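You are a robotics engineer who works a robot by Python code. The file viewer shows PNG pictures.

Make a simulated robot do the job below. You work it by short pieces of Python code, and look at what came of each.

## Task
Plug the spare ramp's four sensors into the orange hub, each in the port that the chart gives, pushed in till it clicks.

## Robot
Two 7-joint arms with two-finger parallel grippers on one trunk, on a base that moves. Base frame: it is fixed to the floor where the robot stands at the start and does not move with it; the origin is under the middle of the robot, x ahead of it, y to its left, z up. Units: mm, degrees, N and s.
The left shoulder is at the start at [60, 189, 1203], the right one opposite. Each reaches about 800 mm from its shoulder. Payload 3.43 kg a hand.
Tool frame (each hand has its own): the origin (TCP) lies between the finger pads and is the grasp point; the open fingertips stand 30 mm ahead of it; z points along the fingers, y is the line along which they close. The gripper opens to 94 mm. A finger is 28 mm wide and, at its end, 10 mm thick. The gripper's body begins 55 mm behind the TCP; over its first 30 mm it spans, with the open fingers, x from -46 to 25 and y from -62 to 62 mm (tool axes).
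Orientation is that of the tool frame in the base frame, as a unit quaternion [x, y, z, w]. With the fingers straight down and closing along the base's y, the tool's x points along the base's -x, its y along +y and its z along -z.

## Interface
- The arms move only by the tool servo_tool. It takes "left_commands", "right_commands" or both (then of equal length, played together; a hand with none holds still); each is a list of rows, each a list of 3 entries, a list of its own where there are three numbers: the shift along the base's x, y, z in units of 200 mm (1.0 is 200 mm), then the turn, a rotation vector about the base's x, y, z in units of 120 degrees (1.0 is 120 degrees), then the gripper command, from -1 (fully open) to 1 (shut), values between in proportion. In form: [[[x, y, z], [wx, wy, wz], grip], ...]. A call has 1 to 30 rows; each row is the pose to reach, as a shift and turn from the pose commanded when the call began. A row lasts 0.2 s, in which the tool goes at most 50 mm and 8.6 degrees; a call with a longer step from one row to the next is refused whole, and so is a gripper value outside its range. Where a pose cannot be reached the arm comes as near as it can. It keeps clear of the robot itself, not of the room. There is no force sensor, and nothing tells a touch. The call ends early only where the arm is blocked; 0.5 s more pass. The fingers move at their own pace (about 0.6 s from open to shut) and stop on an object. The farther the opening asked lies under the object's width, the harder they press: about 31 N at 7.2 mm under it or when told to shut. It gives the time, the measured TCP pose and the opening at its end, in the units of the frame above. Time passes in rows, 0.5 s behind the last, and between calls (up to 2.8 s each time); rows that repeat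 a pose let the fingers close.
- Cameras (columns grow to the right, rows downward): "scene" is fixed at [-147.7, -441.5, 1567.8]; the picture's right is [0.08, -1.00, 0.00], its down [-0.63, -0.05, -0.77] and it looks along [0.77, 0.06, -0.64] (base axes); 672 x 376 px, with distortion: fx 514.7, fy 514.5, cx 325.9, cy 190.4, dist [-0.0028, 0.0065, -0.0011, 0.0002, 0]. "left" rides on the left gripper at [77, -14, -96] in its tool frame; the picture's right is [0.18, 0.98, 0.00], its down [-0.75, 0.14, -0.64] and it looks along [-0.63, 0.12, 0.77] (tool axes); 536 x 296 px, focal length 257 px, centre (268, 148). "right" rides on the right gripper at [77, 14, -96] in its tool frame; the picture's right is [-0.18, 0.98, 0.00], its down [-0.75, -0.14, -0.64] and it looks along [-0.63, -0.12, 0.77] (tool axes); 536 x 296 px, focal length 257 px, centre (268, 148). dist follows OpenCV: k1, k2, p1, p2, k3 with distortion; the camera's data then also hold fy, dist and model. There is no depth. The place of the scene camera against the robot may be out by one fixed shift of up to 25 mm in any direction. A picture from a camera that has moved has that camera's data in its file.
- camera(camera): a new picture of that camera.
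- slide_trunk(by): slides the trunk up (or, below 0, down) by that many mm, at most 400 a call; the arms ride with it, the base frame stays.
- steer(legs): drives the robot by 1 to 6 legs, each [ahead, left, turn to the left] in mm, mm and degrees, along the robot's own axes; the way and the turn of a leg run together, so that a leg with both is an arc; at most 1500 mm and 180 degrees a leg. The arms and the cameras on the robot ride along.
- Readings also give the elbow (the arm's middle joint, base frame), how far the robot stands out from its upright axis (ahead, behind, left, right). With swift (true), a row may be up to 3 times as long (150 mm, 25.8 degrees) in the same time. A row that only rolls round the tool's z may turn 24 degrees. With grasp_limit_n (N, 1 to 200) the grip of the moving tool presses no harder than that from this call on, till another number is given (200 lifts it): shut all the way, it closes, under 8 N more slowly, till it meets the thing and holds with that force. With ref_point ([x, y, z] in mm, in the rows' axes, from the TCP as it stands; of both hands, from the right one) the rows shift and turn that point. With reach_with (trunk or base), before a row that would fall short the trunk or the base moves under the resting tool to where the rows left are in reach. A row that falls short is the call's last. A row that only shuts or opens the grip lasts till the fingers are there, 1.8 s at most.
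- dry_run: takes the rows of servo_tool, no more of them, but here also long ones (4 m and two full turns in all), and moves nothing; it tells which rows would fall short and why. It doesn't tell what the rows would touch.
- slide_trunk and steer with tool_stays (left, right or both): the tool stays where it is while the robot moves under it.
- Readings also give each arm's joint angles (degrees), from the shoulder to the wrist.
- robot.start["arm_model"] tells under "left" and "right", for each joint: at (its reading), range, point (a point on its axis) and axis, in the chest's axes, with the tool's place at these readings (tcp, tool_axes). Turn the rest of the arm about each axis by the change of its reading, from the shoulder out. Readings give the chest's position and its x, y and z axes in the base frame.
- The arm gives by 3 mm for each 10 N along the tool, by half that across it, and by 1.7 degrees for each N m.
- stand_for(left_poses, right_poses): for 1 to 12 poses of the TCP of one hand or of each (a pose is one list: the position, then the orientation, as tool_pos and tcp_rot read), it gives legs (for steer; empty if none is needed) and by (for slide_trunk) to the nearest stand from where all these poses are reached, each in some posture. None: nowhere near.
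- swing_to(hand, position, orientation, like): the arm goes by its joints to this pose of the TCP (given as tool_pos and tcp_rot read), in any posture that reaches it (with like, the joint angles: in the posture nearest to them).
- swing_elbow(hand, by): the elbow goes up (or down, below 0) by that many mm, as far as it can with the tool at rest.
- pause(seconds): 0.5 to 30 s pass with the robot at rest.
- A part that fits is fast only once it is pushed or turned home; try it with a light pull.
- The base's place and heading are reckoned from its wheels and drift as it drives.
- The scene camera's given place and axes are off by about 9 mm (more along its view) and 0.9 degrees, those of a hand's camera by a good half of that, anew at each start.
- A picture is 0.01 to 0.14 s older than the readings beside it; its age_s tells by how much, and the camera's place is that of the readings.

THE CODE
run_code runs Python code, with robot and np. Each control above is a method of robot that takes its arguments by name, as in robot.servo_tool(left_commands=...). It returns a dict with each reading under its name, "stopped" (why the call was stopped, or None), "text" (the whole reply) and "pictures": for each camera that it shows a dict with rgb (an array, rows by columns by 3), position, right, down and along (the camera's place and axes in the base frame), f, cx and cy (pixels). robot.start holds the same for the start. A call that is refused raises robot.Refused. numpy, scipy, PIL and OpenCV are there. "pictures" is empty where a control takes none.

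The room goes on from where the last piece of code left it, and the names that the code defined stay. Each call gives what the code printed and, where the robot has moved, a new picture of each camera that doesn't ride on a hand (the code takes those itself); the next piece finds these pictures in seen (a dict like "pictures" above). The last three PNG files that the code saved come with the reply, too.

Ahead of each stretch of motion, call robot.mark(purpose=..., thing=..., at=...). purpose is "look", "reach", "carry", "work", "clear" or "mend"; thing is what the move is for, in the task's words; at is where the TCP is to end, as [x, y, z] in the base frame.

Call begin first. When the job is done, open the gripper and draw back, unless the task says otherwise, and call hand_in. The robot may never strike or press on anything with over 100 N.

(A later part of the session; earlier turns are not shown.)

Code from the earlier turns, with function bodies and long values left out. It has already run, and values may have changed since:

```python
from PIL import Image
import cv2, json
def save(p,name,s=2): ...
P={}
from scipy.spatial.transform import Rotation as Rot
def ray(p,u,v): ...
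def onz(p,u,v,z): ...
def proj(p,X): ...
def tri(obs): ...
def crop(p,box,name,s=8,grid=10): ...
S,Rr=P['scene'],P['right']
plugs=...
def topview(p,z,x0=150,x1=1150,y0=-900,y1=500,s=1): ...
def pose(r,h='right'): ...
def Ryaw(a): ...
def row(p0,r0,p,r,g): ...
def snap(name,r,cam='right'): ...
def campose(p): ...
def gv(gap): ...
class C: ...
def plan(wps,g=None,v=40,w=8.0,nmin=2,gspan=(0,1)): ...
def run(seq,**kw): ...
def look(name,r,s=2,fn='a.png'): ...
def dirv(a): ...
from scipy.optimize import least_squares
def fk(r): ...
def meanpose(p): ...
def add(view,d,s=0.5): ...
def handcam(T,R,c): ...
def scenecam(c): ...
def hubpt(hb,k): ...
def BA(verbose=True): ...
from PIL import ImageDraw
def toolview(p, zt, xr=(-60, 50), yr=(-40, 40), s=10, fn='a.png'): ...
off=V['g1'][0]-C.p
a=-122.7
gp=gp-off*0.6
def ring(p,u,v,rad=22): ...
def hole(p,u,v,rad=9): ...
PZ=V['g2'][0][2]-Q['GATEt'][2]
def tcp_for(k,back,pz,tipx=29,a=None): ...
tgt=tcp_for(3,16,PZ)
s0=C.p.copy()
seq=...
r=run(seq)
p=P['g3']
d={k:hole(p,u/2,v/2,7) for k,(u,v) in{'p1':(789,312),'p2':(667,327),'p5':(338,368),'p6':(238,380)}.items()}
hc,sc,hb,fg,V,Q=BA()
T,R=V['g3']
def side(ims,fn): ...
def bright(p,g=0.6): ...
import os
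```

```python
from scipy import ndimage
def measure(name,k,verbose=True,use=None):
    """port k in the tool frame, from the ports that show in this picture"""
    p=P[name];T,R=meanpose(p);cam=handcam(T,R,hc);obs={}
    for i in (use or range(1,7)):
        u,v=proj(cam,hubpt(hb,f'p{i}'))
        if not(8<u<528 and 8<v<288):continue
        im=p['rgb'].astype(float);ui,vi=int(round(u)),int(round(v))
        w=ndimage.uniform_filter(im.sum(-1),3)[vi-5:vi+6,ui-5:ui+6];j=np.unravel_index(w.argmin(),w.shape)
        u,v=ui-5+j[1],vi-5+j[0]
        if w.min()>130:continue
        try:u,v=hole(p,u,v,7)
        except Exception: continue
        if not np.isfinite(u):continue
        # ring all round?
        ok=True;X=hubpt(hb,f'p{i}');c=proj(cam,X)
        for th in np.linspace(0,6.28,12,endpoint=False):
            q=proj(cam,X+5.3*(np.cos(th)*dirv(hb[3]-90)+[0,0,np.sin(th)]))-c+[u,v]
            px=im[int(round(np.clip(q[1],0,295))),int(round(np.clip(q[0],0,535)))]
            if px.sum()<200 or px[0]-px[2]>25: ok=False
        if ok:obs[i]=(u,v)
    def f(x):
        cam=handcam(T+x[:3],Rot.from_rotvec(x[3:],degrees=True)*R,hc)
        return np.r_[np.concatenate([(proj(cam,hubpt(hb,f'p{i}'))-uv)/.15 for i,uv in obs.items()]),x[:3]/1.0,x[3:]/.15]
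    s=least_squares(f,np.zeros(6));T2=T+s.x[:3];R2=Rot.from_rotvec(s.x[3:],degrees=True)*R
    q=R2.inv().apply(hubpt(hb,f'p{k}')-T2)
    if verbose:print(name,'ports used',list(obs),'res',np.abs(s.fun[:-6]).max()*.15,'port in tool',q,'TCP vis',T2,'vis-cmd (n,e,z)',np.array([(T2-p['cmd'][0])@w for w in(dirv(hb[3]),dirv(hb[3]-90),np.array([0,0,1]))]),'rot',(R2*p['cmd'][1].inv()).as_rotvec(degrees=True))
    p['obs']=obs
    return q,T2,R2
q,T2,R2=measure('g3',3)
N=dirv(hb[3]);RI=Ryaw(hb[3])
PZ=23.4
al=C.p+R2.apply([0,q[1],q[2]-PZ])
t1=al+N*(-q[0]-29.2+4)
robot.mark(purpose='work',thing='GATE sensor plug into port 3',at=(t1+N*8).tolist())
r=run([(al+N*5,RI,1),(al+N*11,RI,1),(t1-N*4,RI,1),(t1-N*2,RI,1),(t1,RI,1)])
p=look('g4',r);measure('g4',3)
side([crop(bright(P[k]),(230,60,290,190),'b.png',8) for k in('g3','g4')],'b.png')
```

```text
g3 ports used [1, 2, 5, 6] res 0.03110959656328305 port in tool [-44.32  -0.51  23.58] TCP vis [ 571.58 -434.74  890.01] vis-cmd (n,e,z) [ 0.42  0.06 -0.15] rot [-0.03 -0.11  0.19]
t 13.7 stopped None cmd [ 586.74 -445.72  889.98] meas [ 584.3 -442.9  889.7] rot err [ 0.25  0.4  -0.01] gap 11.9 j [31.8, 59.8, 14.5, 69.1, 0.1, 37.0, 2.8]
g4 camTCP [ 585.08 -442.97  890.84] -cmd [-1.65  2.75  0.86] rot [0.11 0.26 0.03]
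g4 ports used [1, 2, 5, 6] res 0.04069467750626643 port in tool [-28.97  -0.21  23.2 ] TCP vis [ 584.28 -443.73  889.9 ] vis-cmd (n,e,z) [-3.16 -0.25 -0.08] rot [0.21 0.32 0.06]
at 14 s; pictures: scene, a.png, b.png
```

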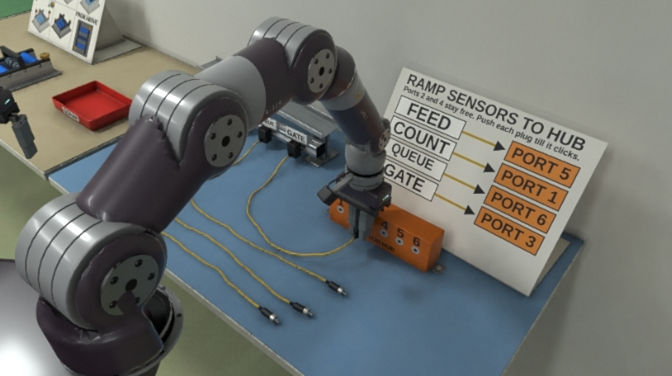

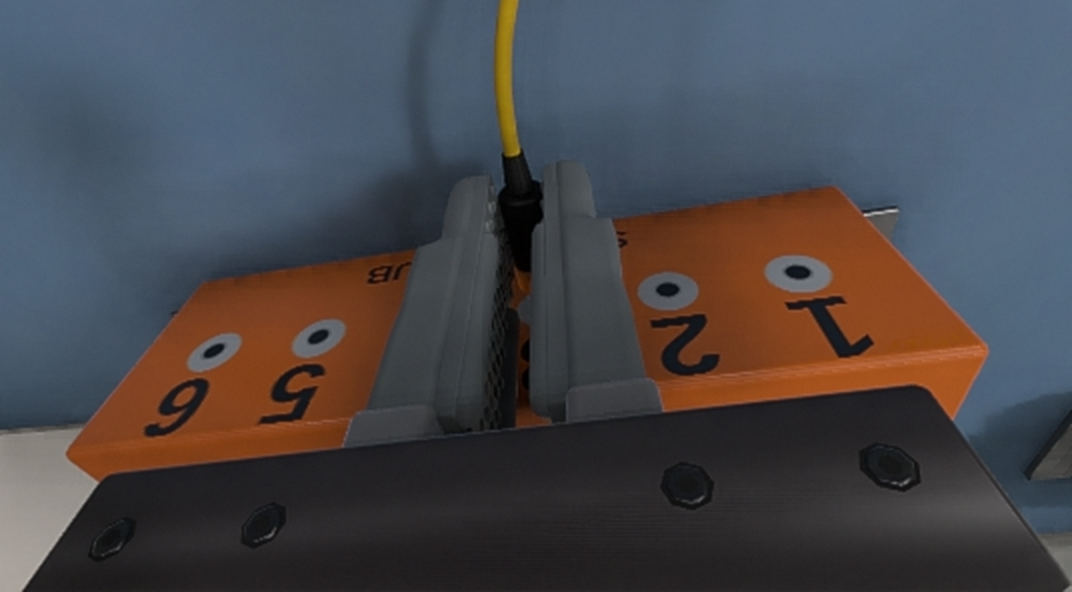

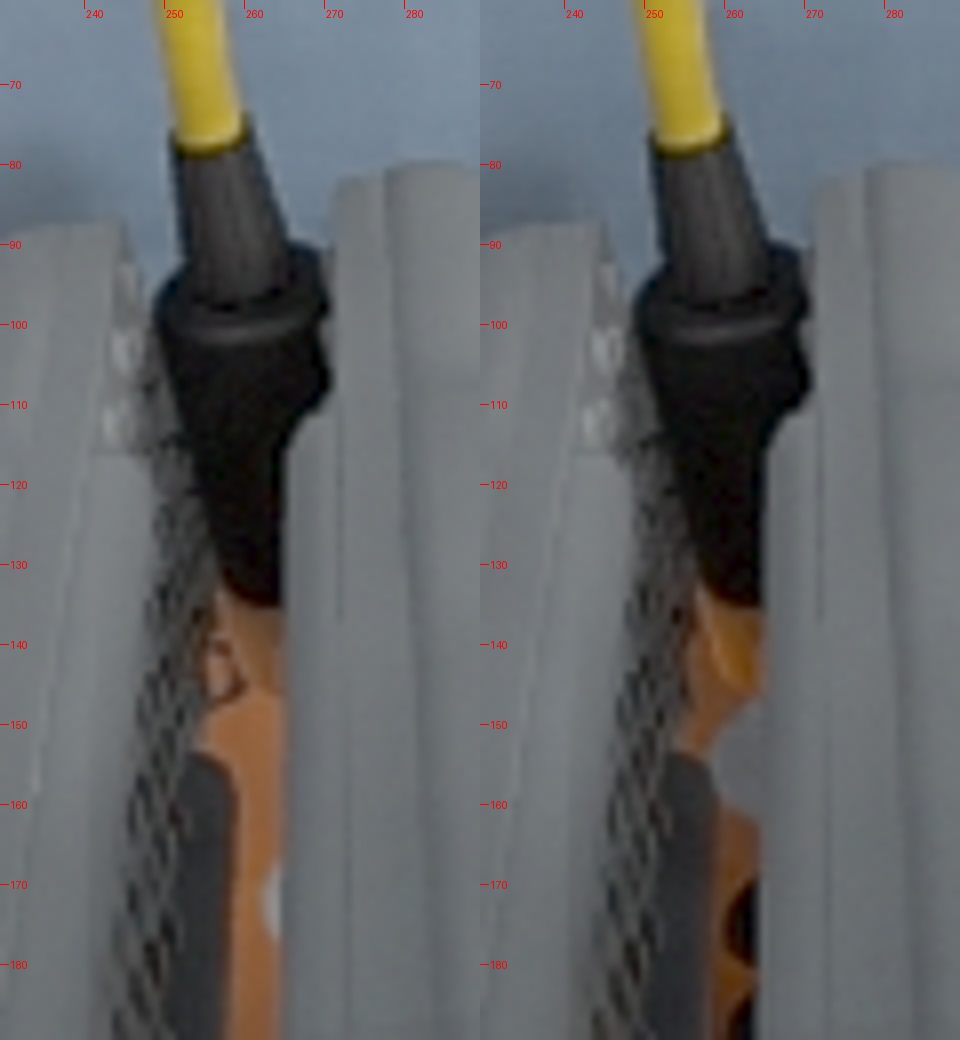

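```python
def faceview(name,k,TR=None,half=12,s=25,dn=0):
    p=P[name];T,R=TR or V[name];cam=handcam(T,R,hc)
    g=np.arange(-half,half,1/s);A,B=np.meshgrid(g,-g)
    q=hubpt(hb,f'p{k}')+dn*N+A[...,None]*dirv(hb[3]-90)+B[...,None]*np.array([0,0,1])-cam['position']
    w=q@cam['along'];u=cam['cx']+cam['f']*(q@cam['right'])/w;v=cam['cy']+cam['f']*(q@cam['down'])/w
    im=Image.fromarray(cv2.remap(bright(p,.7)['rgb'],u.astype('f4'),v.astype('f4'),cv2.INTER_CUBIC));d=ImageDraw.Draw(im)
    c=half*s
    for rr in(3,8): d.ellipse([c-rr*s,c-rr*s,c+rr*s,c+rr*s],outline=(0,255,0))
    return im
V['g4']=measure('g4',3)[1:]
side([faceview('g1',6,s=18),faceview('g2',6,s=18),faceview('g4',2,s=18),faceview('g4',3,s=18)],'a.png')
side([crop(bright(P['g2']),(140,0,200,60),'b.png',14),crop(bright(P['g1']),(245,55,295,115),'b.png',14)],'b.png')
toolview(P['g2'],23.4,xr=(30,60),yr=(-50,-20),s=30,fn='c.png')
```

```text
g4 ports used [1, 2, 5, 6] res 0.04069467750626643 port in tool [-28.97  -0.21  23.2 ] TCP vis [ 584.28 -443.73  889.9 ] vis-cmd (n,e,z) [-3.16 -0.25 -0.08] rot [0.21 0.32 0.06]
at 14 s; pictures: a.png, b.png, c.png
```

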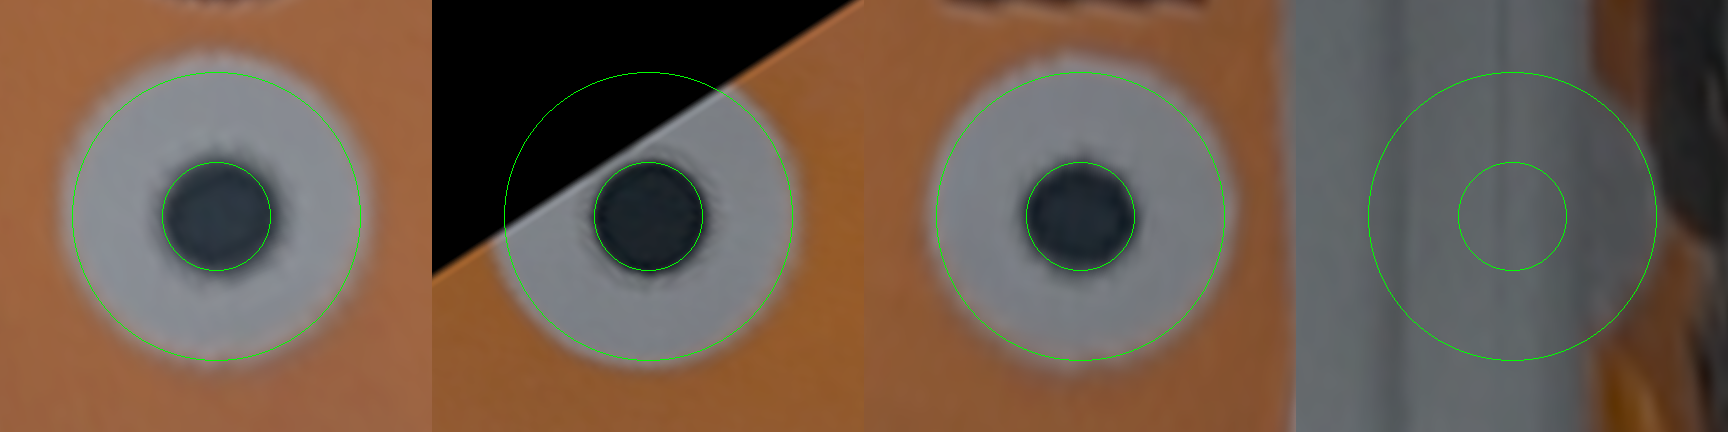

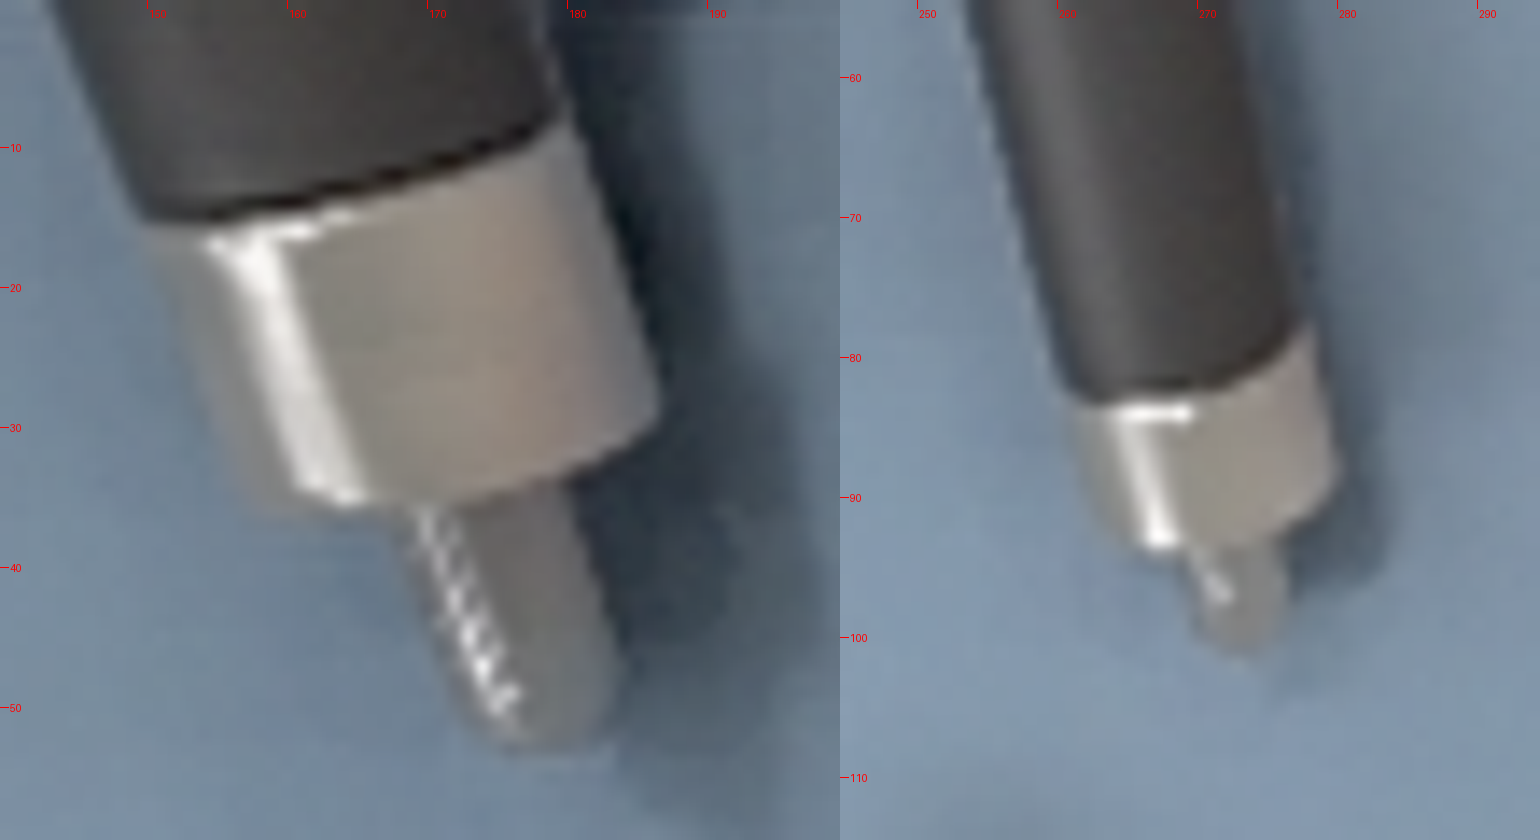

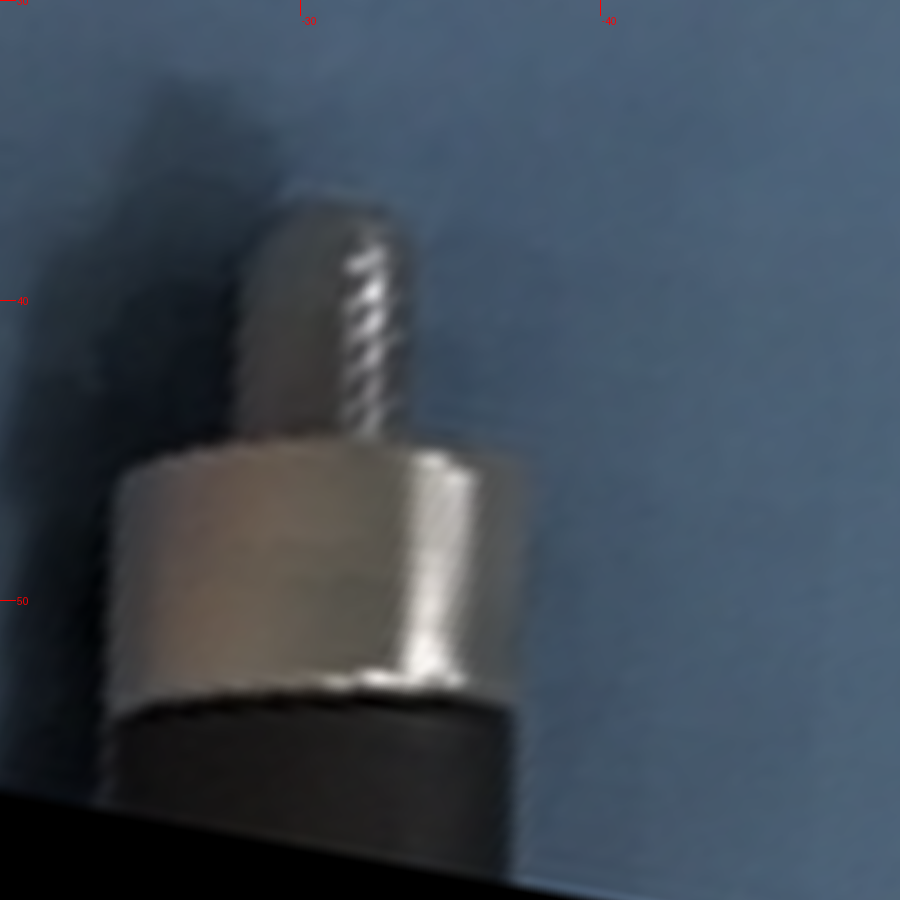

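```python
t2=C.p+N*3+[0,0,0.15]
r=run([(C.p+(t2-C.p)*f,RI,1) for f in(.35,.7,1)])
p=look('g5',r);measure('g5',3)
side([crop(bright(P[k]),(230,60,290,190),'b.png',8) for k in('g4','g5')],'b.png')
```

```text
t 14.5 stopped None cmd [ 589.21 -447.43  890.13] meas [ 586.6 -445.4  892. ] rot err [ 0.1   0.33 -0.12] gap 11.9 j [31.7, 60.3, 14.1, 68.4, -0.1, 37.6, 3.1]
g5 camTCP [ 586.49 -444.11  891.68] -cmd [-2.72  3.32  1.55] rot [-0.    0.23 -0.01]
g5 ports used [1, 2, 5, 6] res 0.05199780643573604 port in tool [-25.72   0.04  24.28] TCP vis [ 586.81 -445.71  890.91] vis-cmd (n,e,z) [-2.95 -0.05  0.78] rot [0.09 0.25 0.  ]
at 14 s; pictures: scene, a.png, b.png
```

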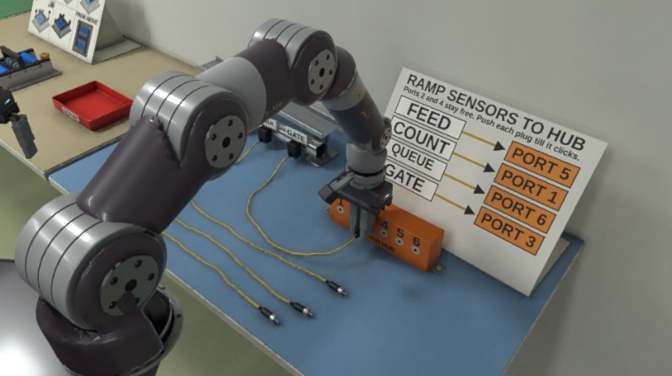

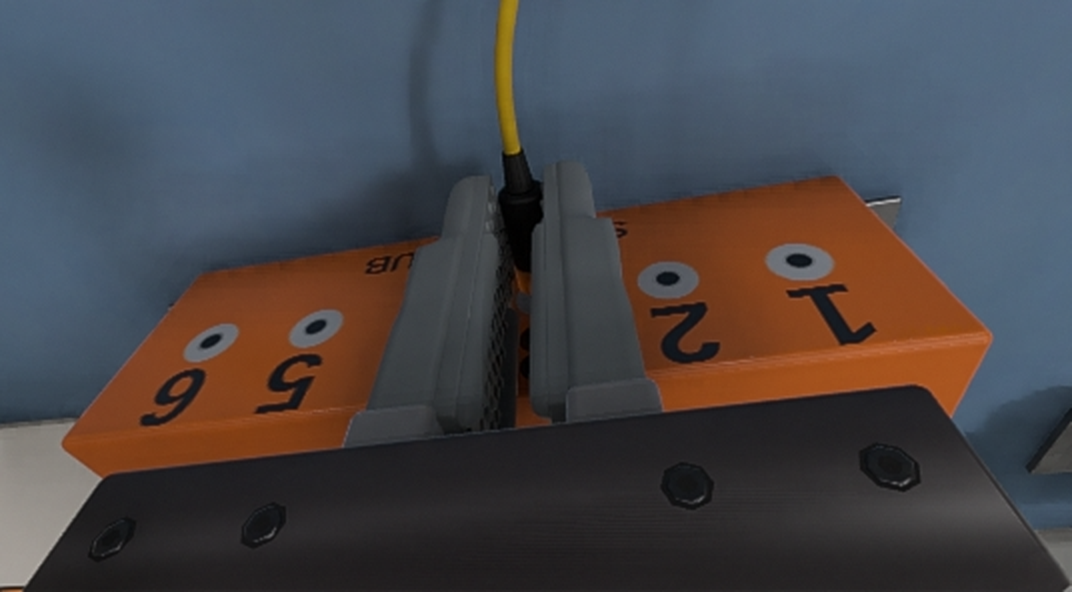

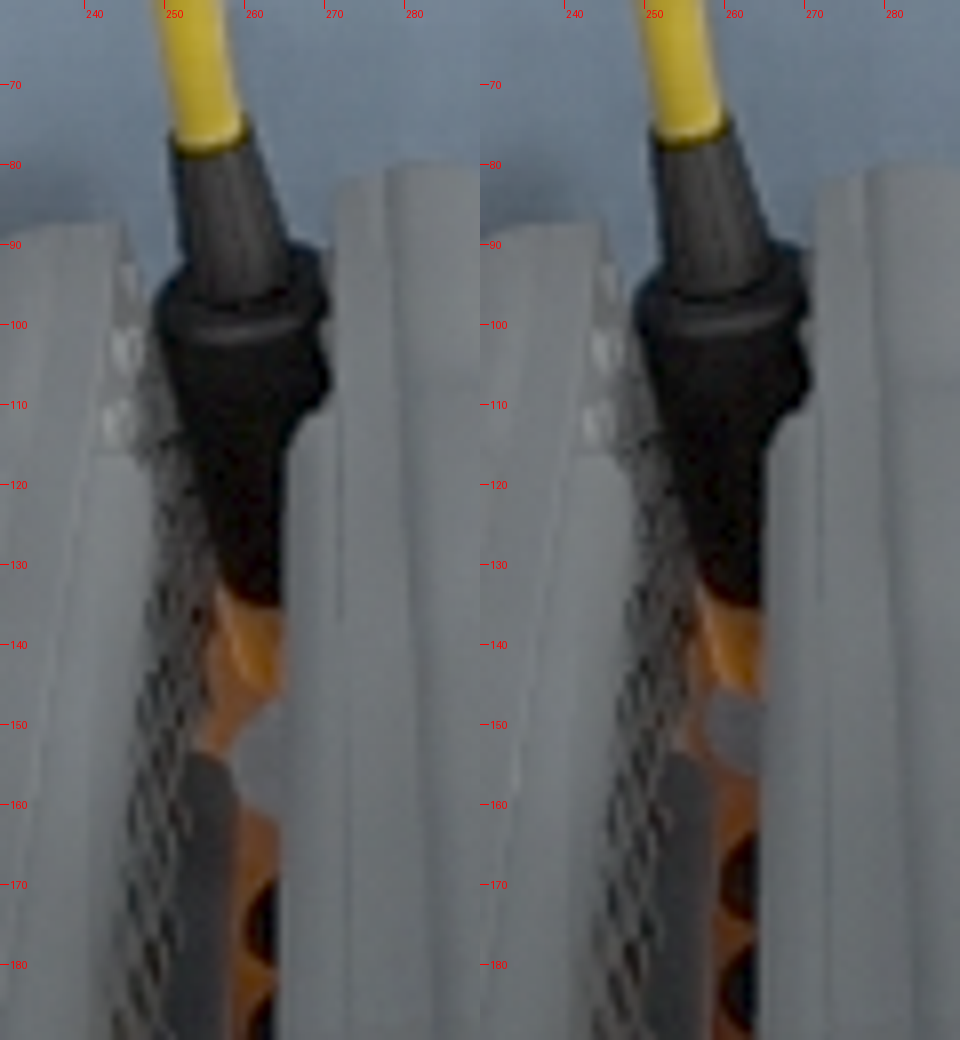

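```python
t2=C.p+N*8.5+[0,0,0.9]
r=run([(C.p+(t2-C.p)*f,RI,1) for f in(.25,.5,.75,1)])
p=look('g6',r);measure('g6',3)
side([crop(bright(P[k]),(230,60,290,190),'b.png',8) for k in('g5','g6')],'b.png')
```

```text
t 15.6 stopped None cmd [ 596.21 -452.25  891.03] meas [ 592.1 -448.7  891.2] rot err [ 0.52  0.92 -0.01] gap 11.9 j [31.8, 62.2, 12.8, 65.9, 0.0, 40.2, 2.9]
g6 camTCP [ 591.39 -448.23  891.93] -cmd [-4.82  4.02  0.9 ] rot [0.39 0.84 0.12]
g6 ports used [1, 2, 5, 6] res 0.06609288547724645 port in tool [-20.65   0.09  24.59] TCP vis [ 591.19 -448.83  891.45] vis-cmd (n,e,z) [-6.07  0.03  0.42] rot [0.52 0.84 0.06]
at 16 s; pictures: scene, a.png, b.png
```

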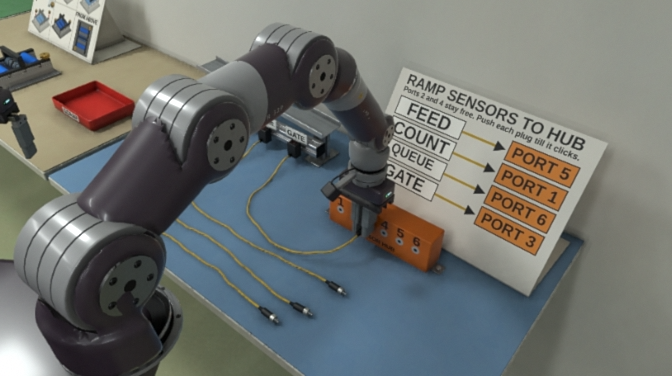

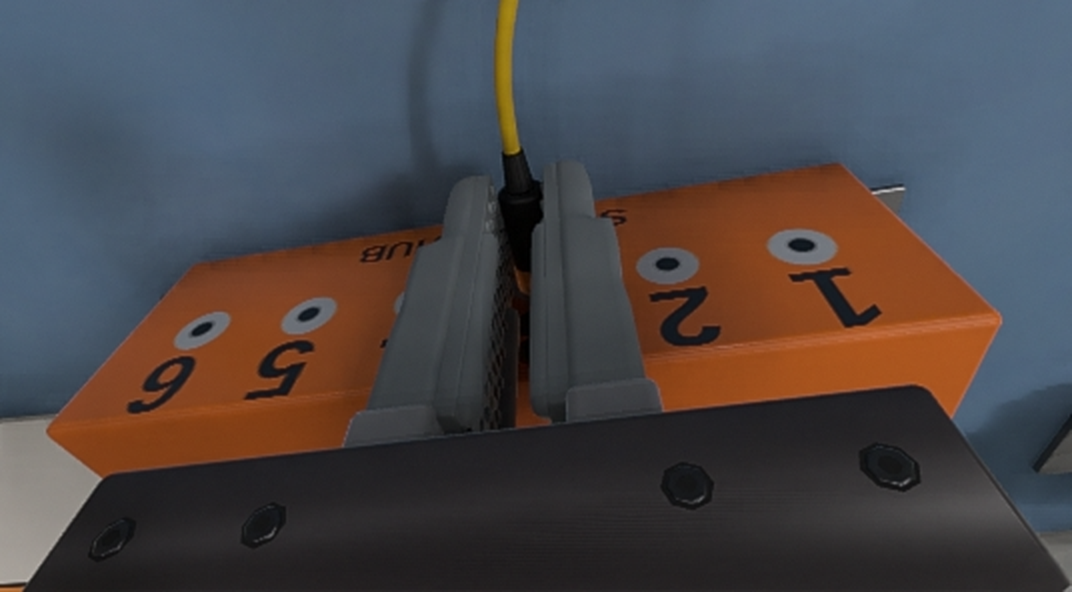

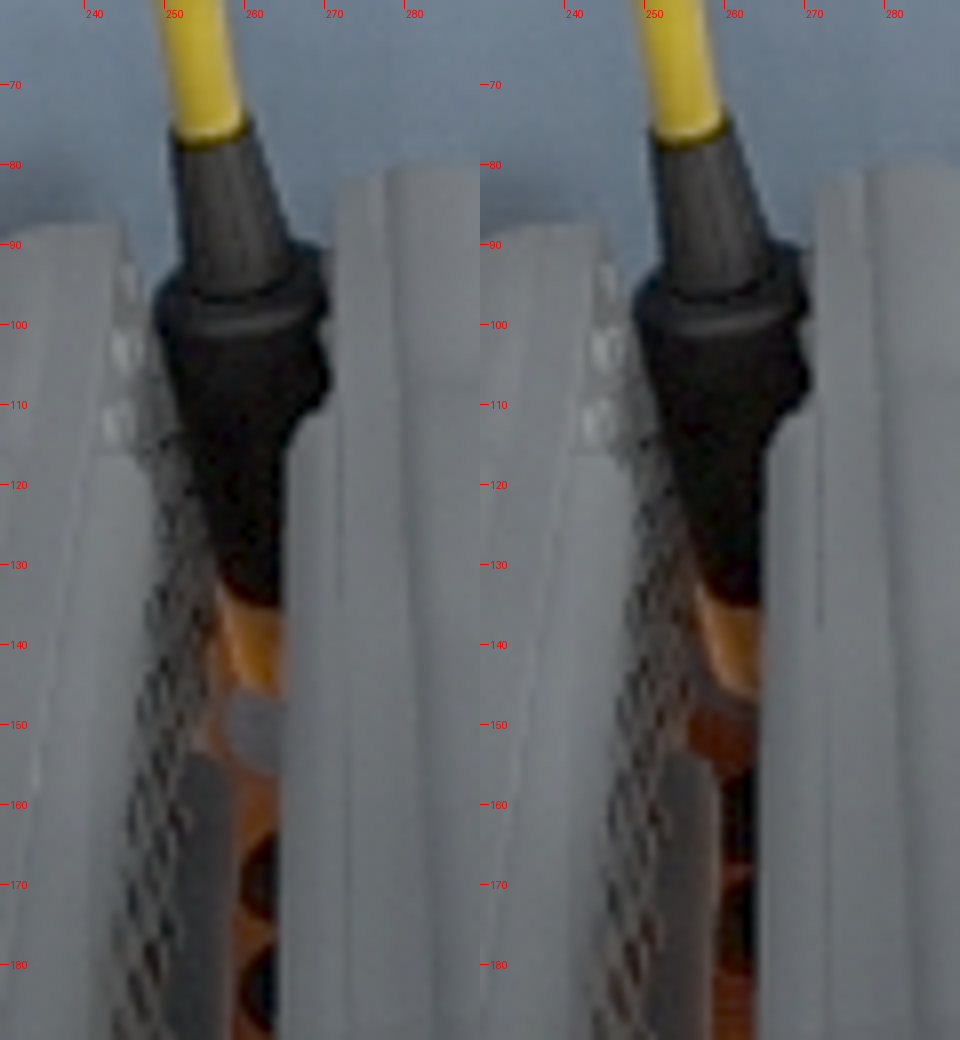

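```python
c0=handcam(np.zeros(3),Rot.identity(),hc)
def overlay(name,x0,z,box=(235,65,285,165),s=10,pitch=0):
    im=crop(bright(P[name],.5),box,'b.png',s);d=ImageDraw.Draw(im)
    for dx,rr in((0,6.2),(8,6.1),(30,6),(40,2.7)):
        pts=[(proj(c0,[x0+dx,rr*np.sin(t),z-rr*np.cos(t)+dx*np.radians(pitch)])-box[:2]+.5)*s for t in np.linspace(-1.7,1.7,17)]
        for q in pts:d.ellipse([q[0]-1,q[1]-1,q[0]+1,q[1]+1],fill=(0,255,0))
    return im
side([overlay('g2',-19.8,24.0),overlay('g2',-20.3,24.5),overlay('g6',-20.3,24.5),overlay('g6',-20.65,24.59)],'b.png')
```

```text
at 16 s; pictures: b.png
```

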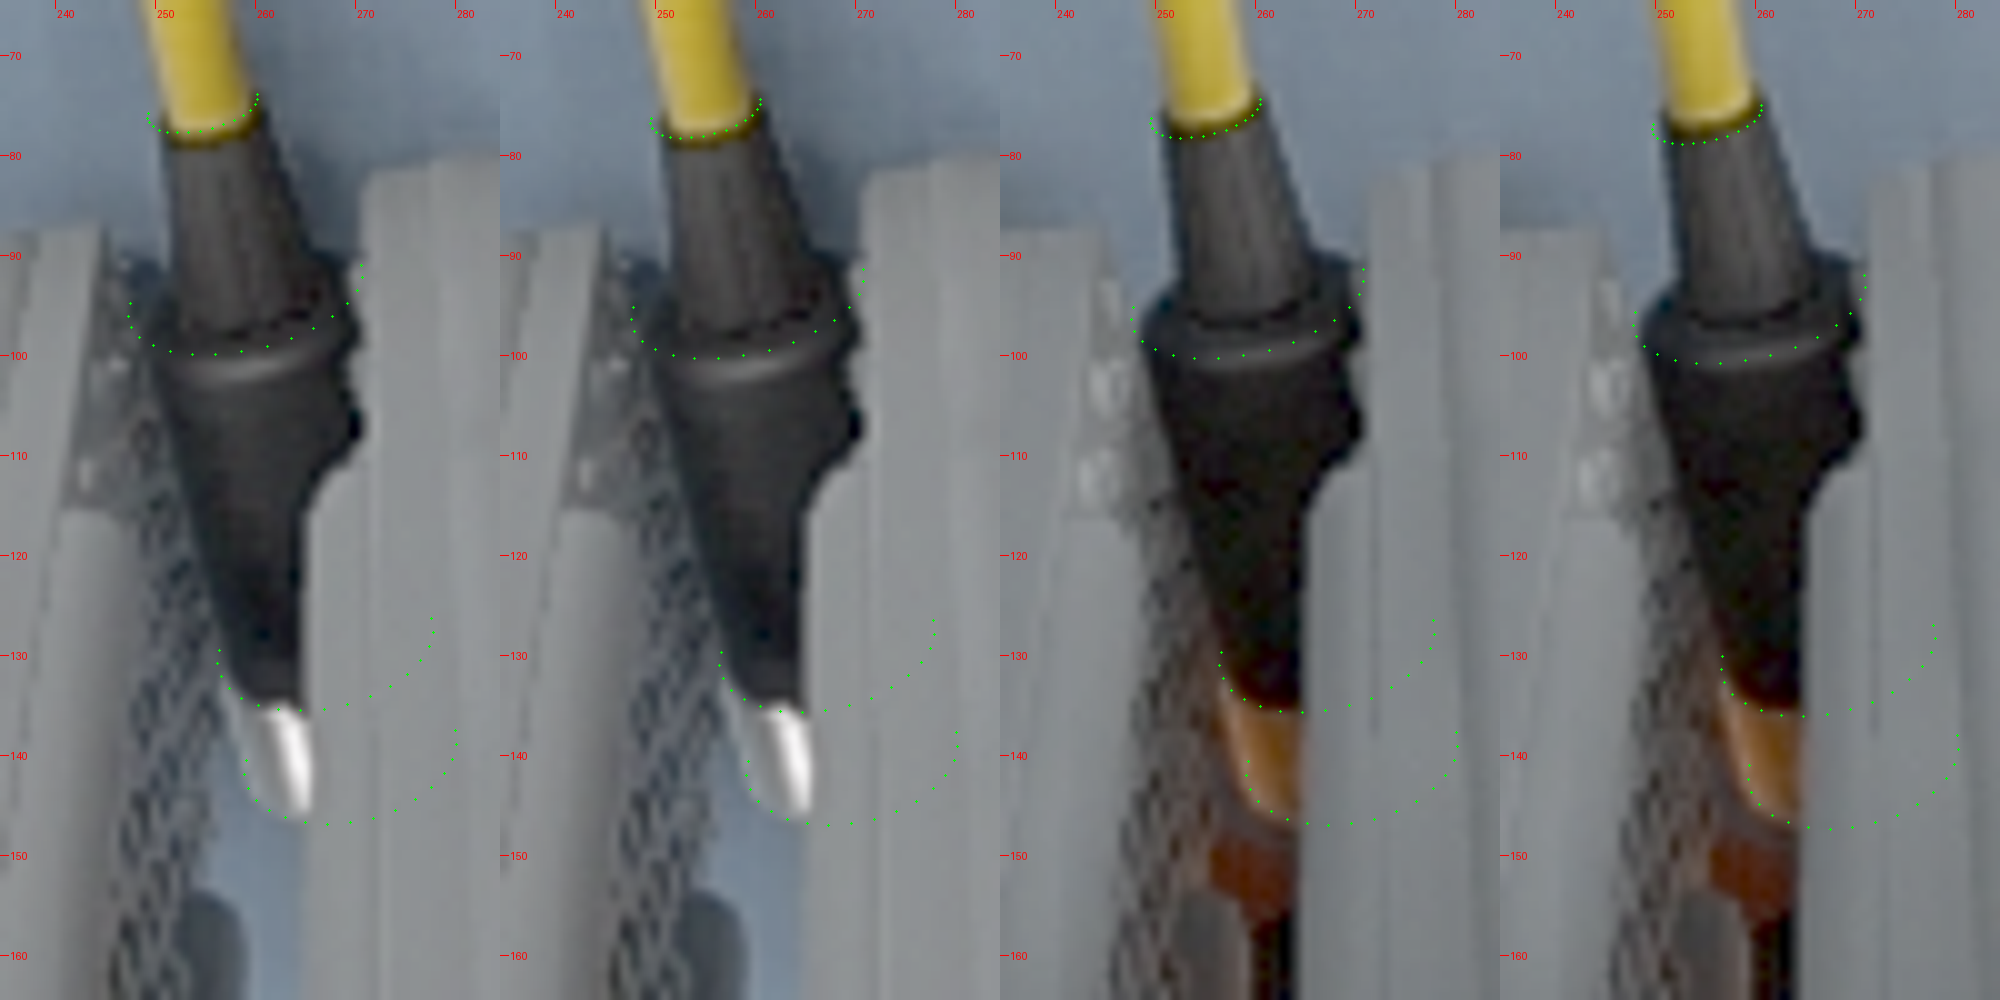

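```python
t2=C.p-N*9.5+[0,0,0.2]
robot.mark(purpose='work',thing='GATE sensor plug, light pull check',at=t2.tolist())
r=run([(C.p+(t2-C.p)*f,RI,1) for f in(.45,.8,1)])
p=look('g7',r,fn=None);measure('g7',3)
side([overlay('g6',-20.3,24.5),overlay('g7',-20.3,24.5)],'b.png')
```

```text
t 16.4 stopped None cmd [ 588.38 -446.86  891.23] meas [ 589.8 -448.2  891.4] rot err [-0.14 -0.44 -0.01] gap 11.9 j [31.8, 59.9, 14.3, 68.6, -0.1, 36.8, 3.0]
g7 camTCP [ 591.11 -448.69  891.1 ] -cmd [ 2.73 -1.83 -0.13] rot [-0.2  -0.42 -0.07]
g7 ports used [1, 2, 5, 6] res 0.04300679711815292 port in tool [-20.82   0.12  24.52] TCP vis [ 590.51 -448.45  890.87] vis-cmd (n,e,z) [ 2.65  0.11 -0.36] rot [-0.19 -0.41  0.08]
at 16 s; pictures: scene, b.png
```

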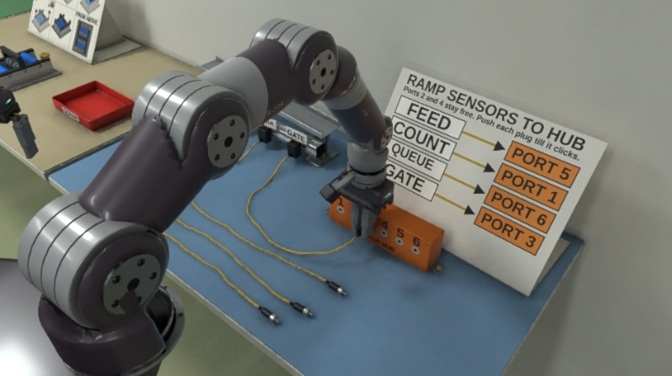

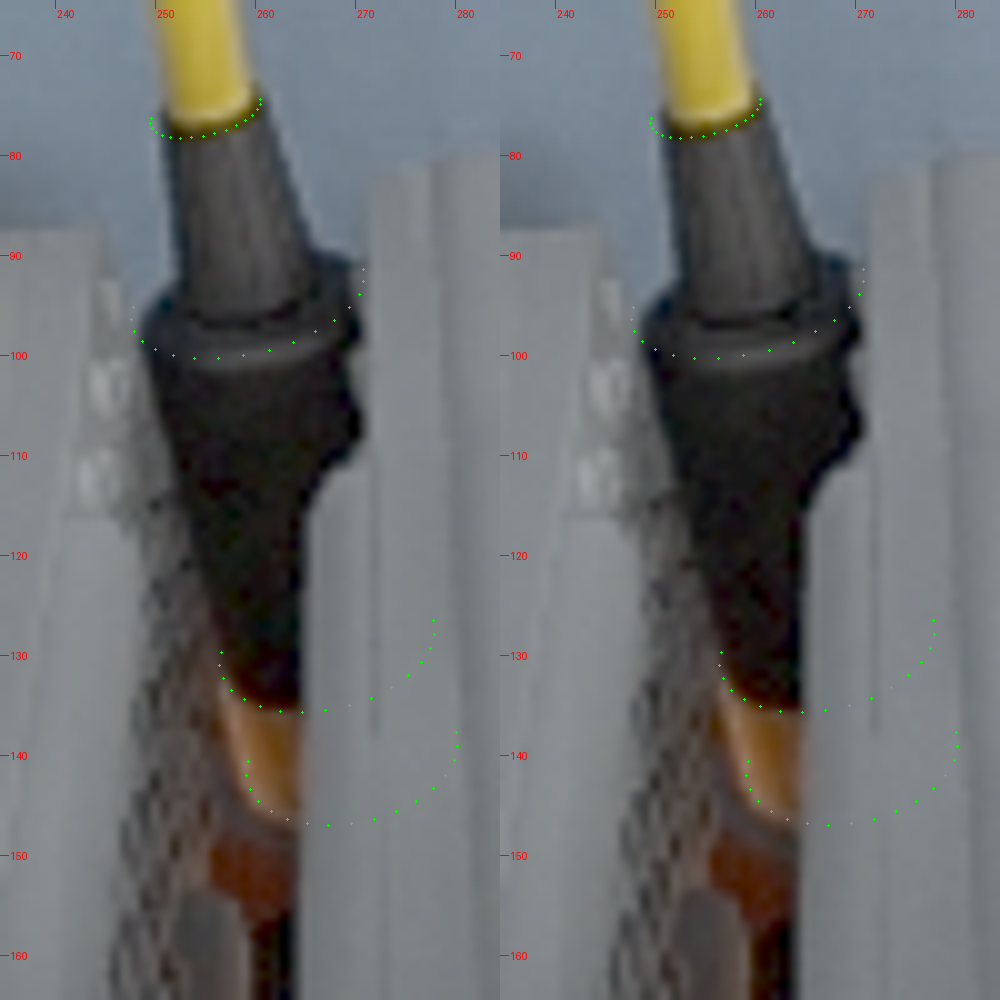

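```python
SC=scenecam(sc)
def scn(p): 
    q=dict(SC);q['rgb']=p['rgb'];return q
s7=seen['scene']
side([crop(S,(245,265,365,335),'a.png',8),crop(s7,(245,265,365,335),'a.png',8)],'a.png')
Image.fromarray(topview(scn(s7),828,x0=330,x1=800,y0=-620,y1=-100,s=.5)).save('b.png')
for k in plugs:
    d=Q[k+'t']-Q[k+'b'];print(k,Q[k+'t'],np.linalg.norm(d),np.degrees(np.arctan2(d[1],d[0])))
```

```text
FEED [ 387.65 -311.77  830.07] 48.669922080080035 -125.83199677958466
COUNT [ 408.   -367.82  830.07] 48.228254583062025 -119.03190261488494
QUEUE [ 459.66 -424.89  830.07] 48.19224335286429 -124.74699645589273
GATE [ 450.18 -497.69  830.07] 48.53748175927924 -123.04713704510857
at 16 s; pictures: a.png, b.png
```

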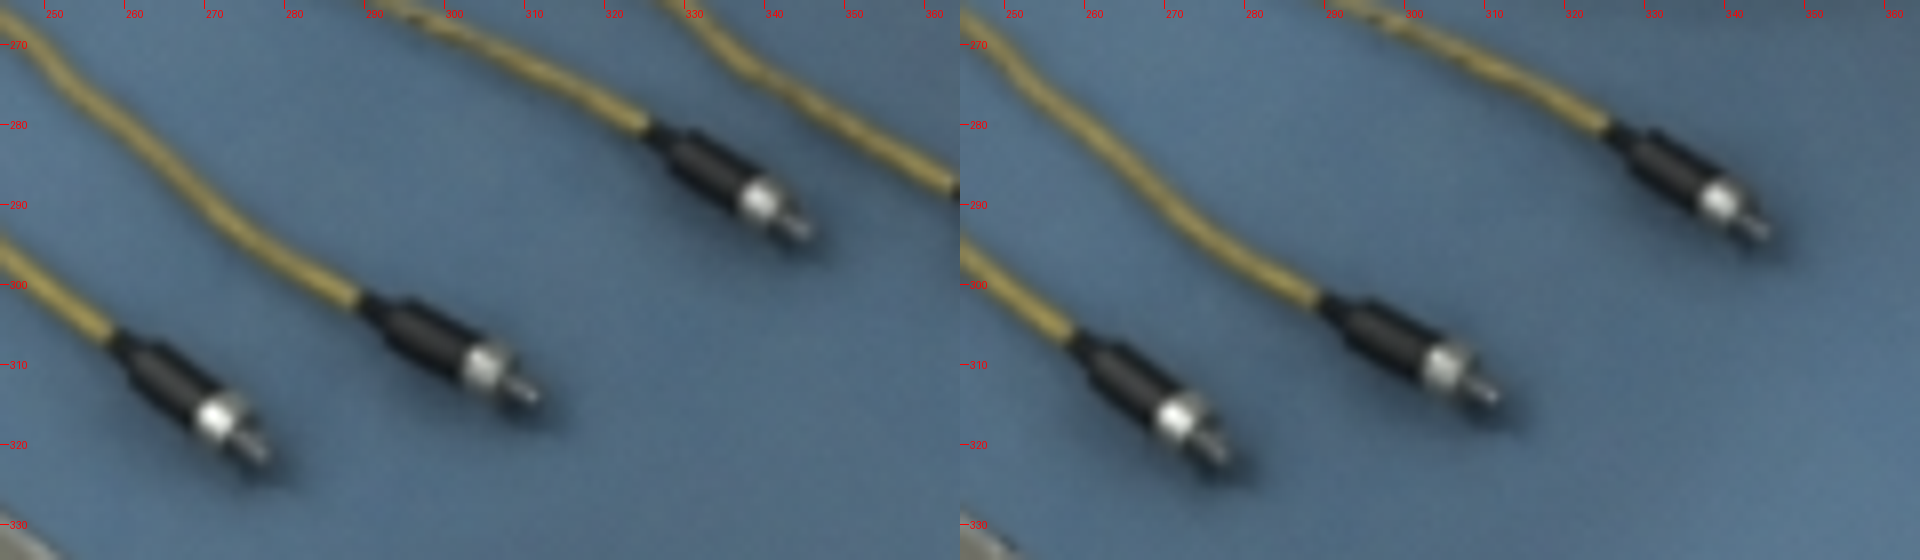

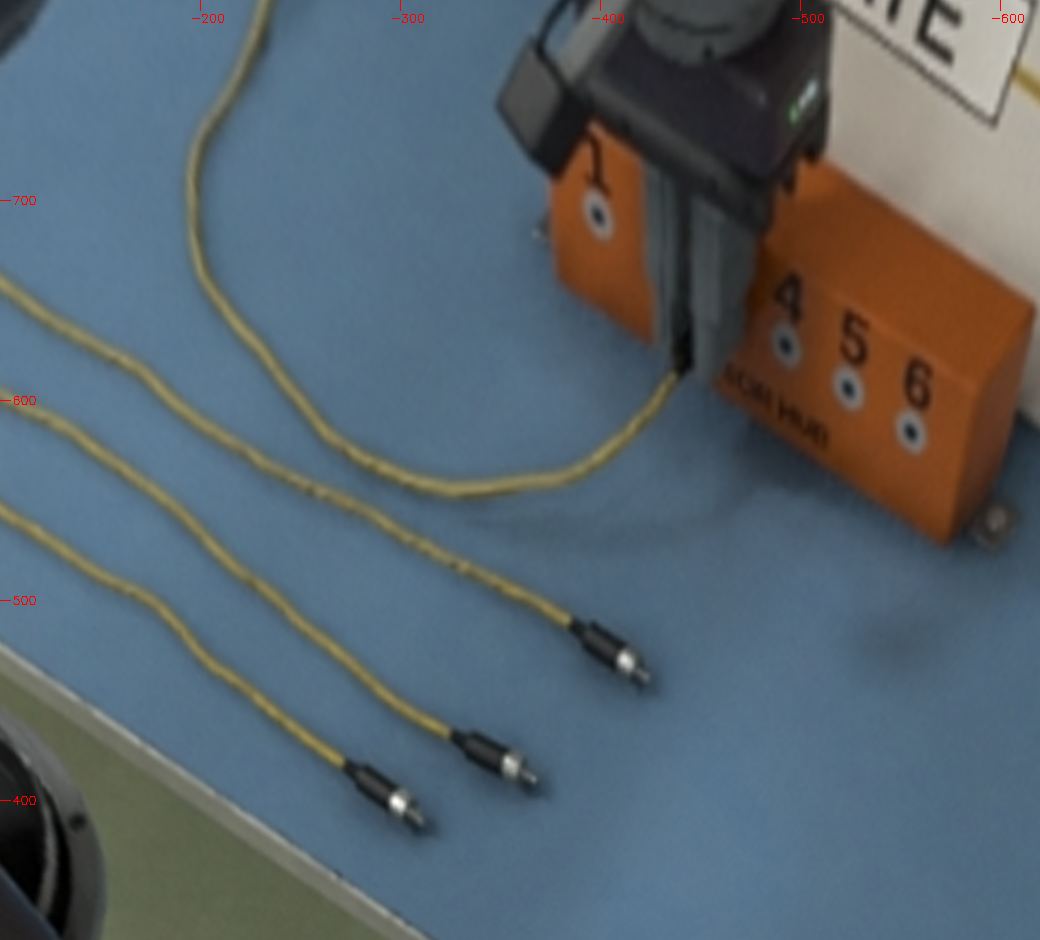

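```python
robot.mark(purpose='clear',thing='GATE sensor plug',at=(C.p+[0,0,30]).tolist())
t2=C.p+N*2
r=run([(t2,RI,1),(t2,RI,gv(34))])
p=look('g8',r,fn=None);measure('g8',3)
im=overlay('g8',-20.65,24.5,box=(225,60,315,175),s=9);im.save('b.png')
```

```text
t 17.0 stopped None cmd [ 590.03 -447.99  891.23] meas [ 590.5 -447.6  891. ] rot err [ 0.03  0.11 -0.01] gap 34.1 j [31.8, 60.5, 13.9, 67.9, 0.0, 37.7, 2.9]
g8 camTCP [ 590.12 -446.41  890.7 ] -cmd [ 0.09  1.58 -0.53] rot [0.04 0.16 0.11]
g8 ports used [1, 5, 6] res 0.036762914763727395 port in tool [-21.77  -0.17  24.04] TCP vis [ 590.12 -447.77  890.6 ] vis-cmd (n,e,z) [-0.05 -0.23 -0.63] rot [0.07 0.11 0.02]
at 17 s; pictures: scene, b.png
```

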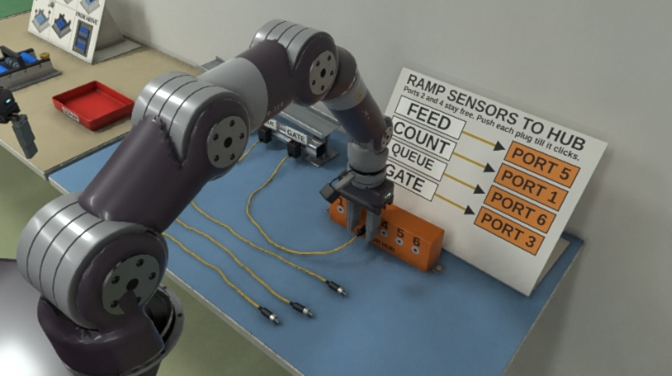

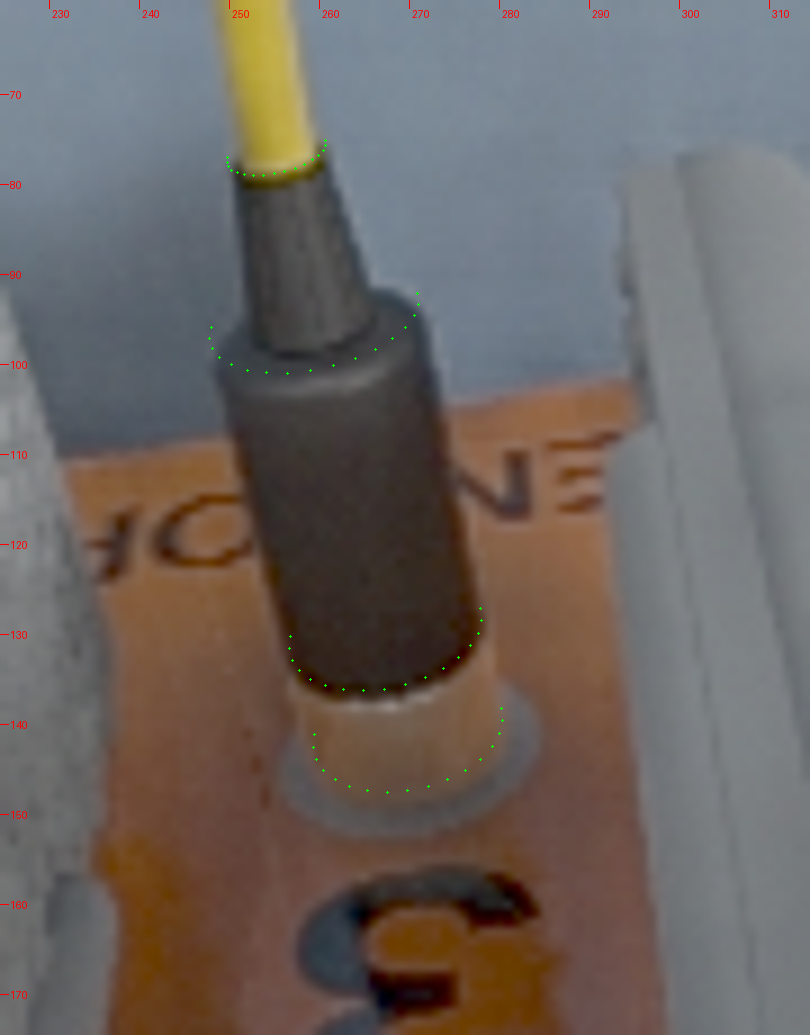

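```python
def grasp_pose(k,a=None):
    d=Q[k+'t']-Q[k+'b'];a=np.degrees(np.arctan2(d[1],d[0])) if a is None else a
    g=Q[k+'t']-28.7*dirv(a);g[2]=853.6;return g,a
def to_plug(k,name,gap=36):
    g,a=grasp_pose(k);s0=C.p.copy()
    robot.mark(purpose='reach',thing=k+' sensor plug',at=g.tolist())
    up=s0+[0,0,22]-N*4
    mid=up*.45+g*.55;mid[2]=918
    seq=plan([(up,RI),(mid,Ryaw(hb[3]*.4+a*.6)),(g+[0,0,36],Ryaw(a+4)),(g+[0,0,16],Ryaw(a)),(g,Ryaw(a))],g=gv(gap),v=26,w=8.2,gspan=(.15,.6))
    r=run(seq);p=look(name,r);toolview(p,24.4,fn='b.png');return r
r=to_plug('QUEUE','q1')
```

```text
t 20.6 stopped None cmd [ 476.02 -401.31  853.6 ] meas [ 475.5 -400.4  853.2] rot err [0.2  0.11 0.03] gap 34.9 j [34.9, 46.7, 29.5, 90.8, 0.3, 13.1, 89.6]
q1 camTCP [ 475.16 -400.94  853.26] -cmd [-0.86  0.37 -0.34] rot [0.09 0.15 0.11]
at 21 s; pictures: scene, a.png, b.png
```

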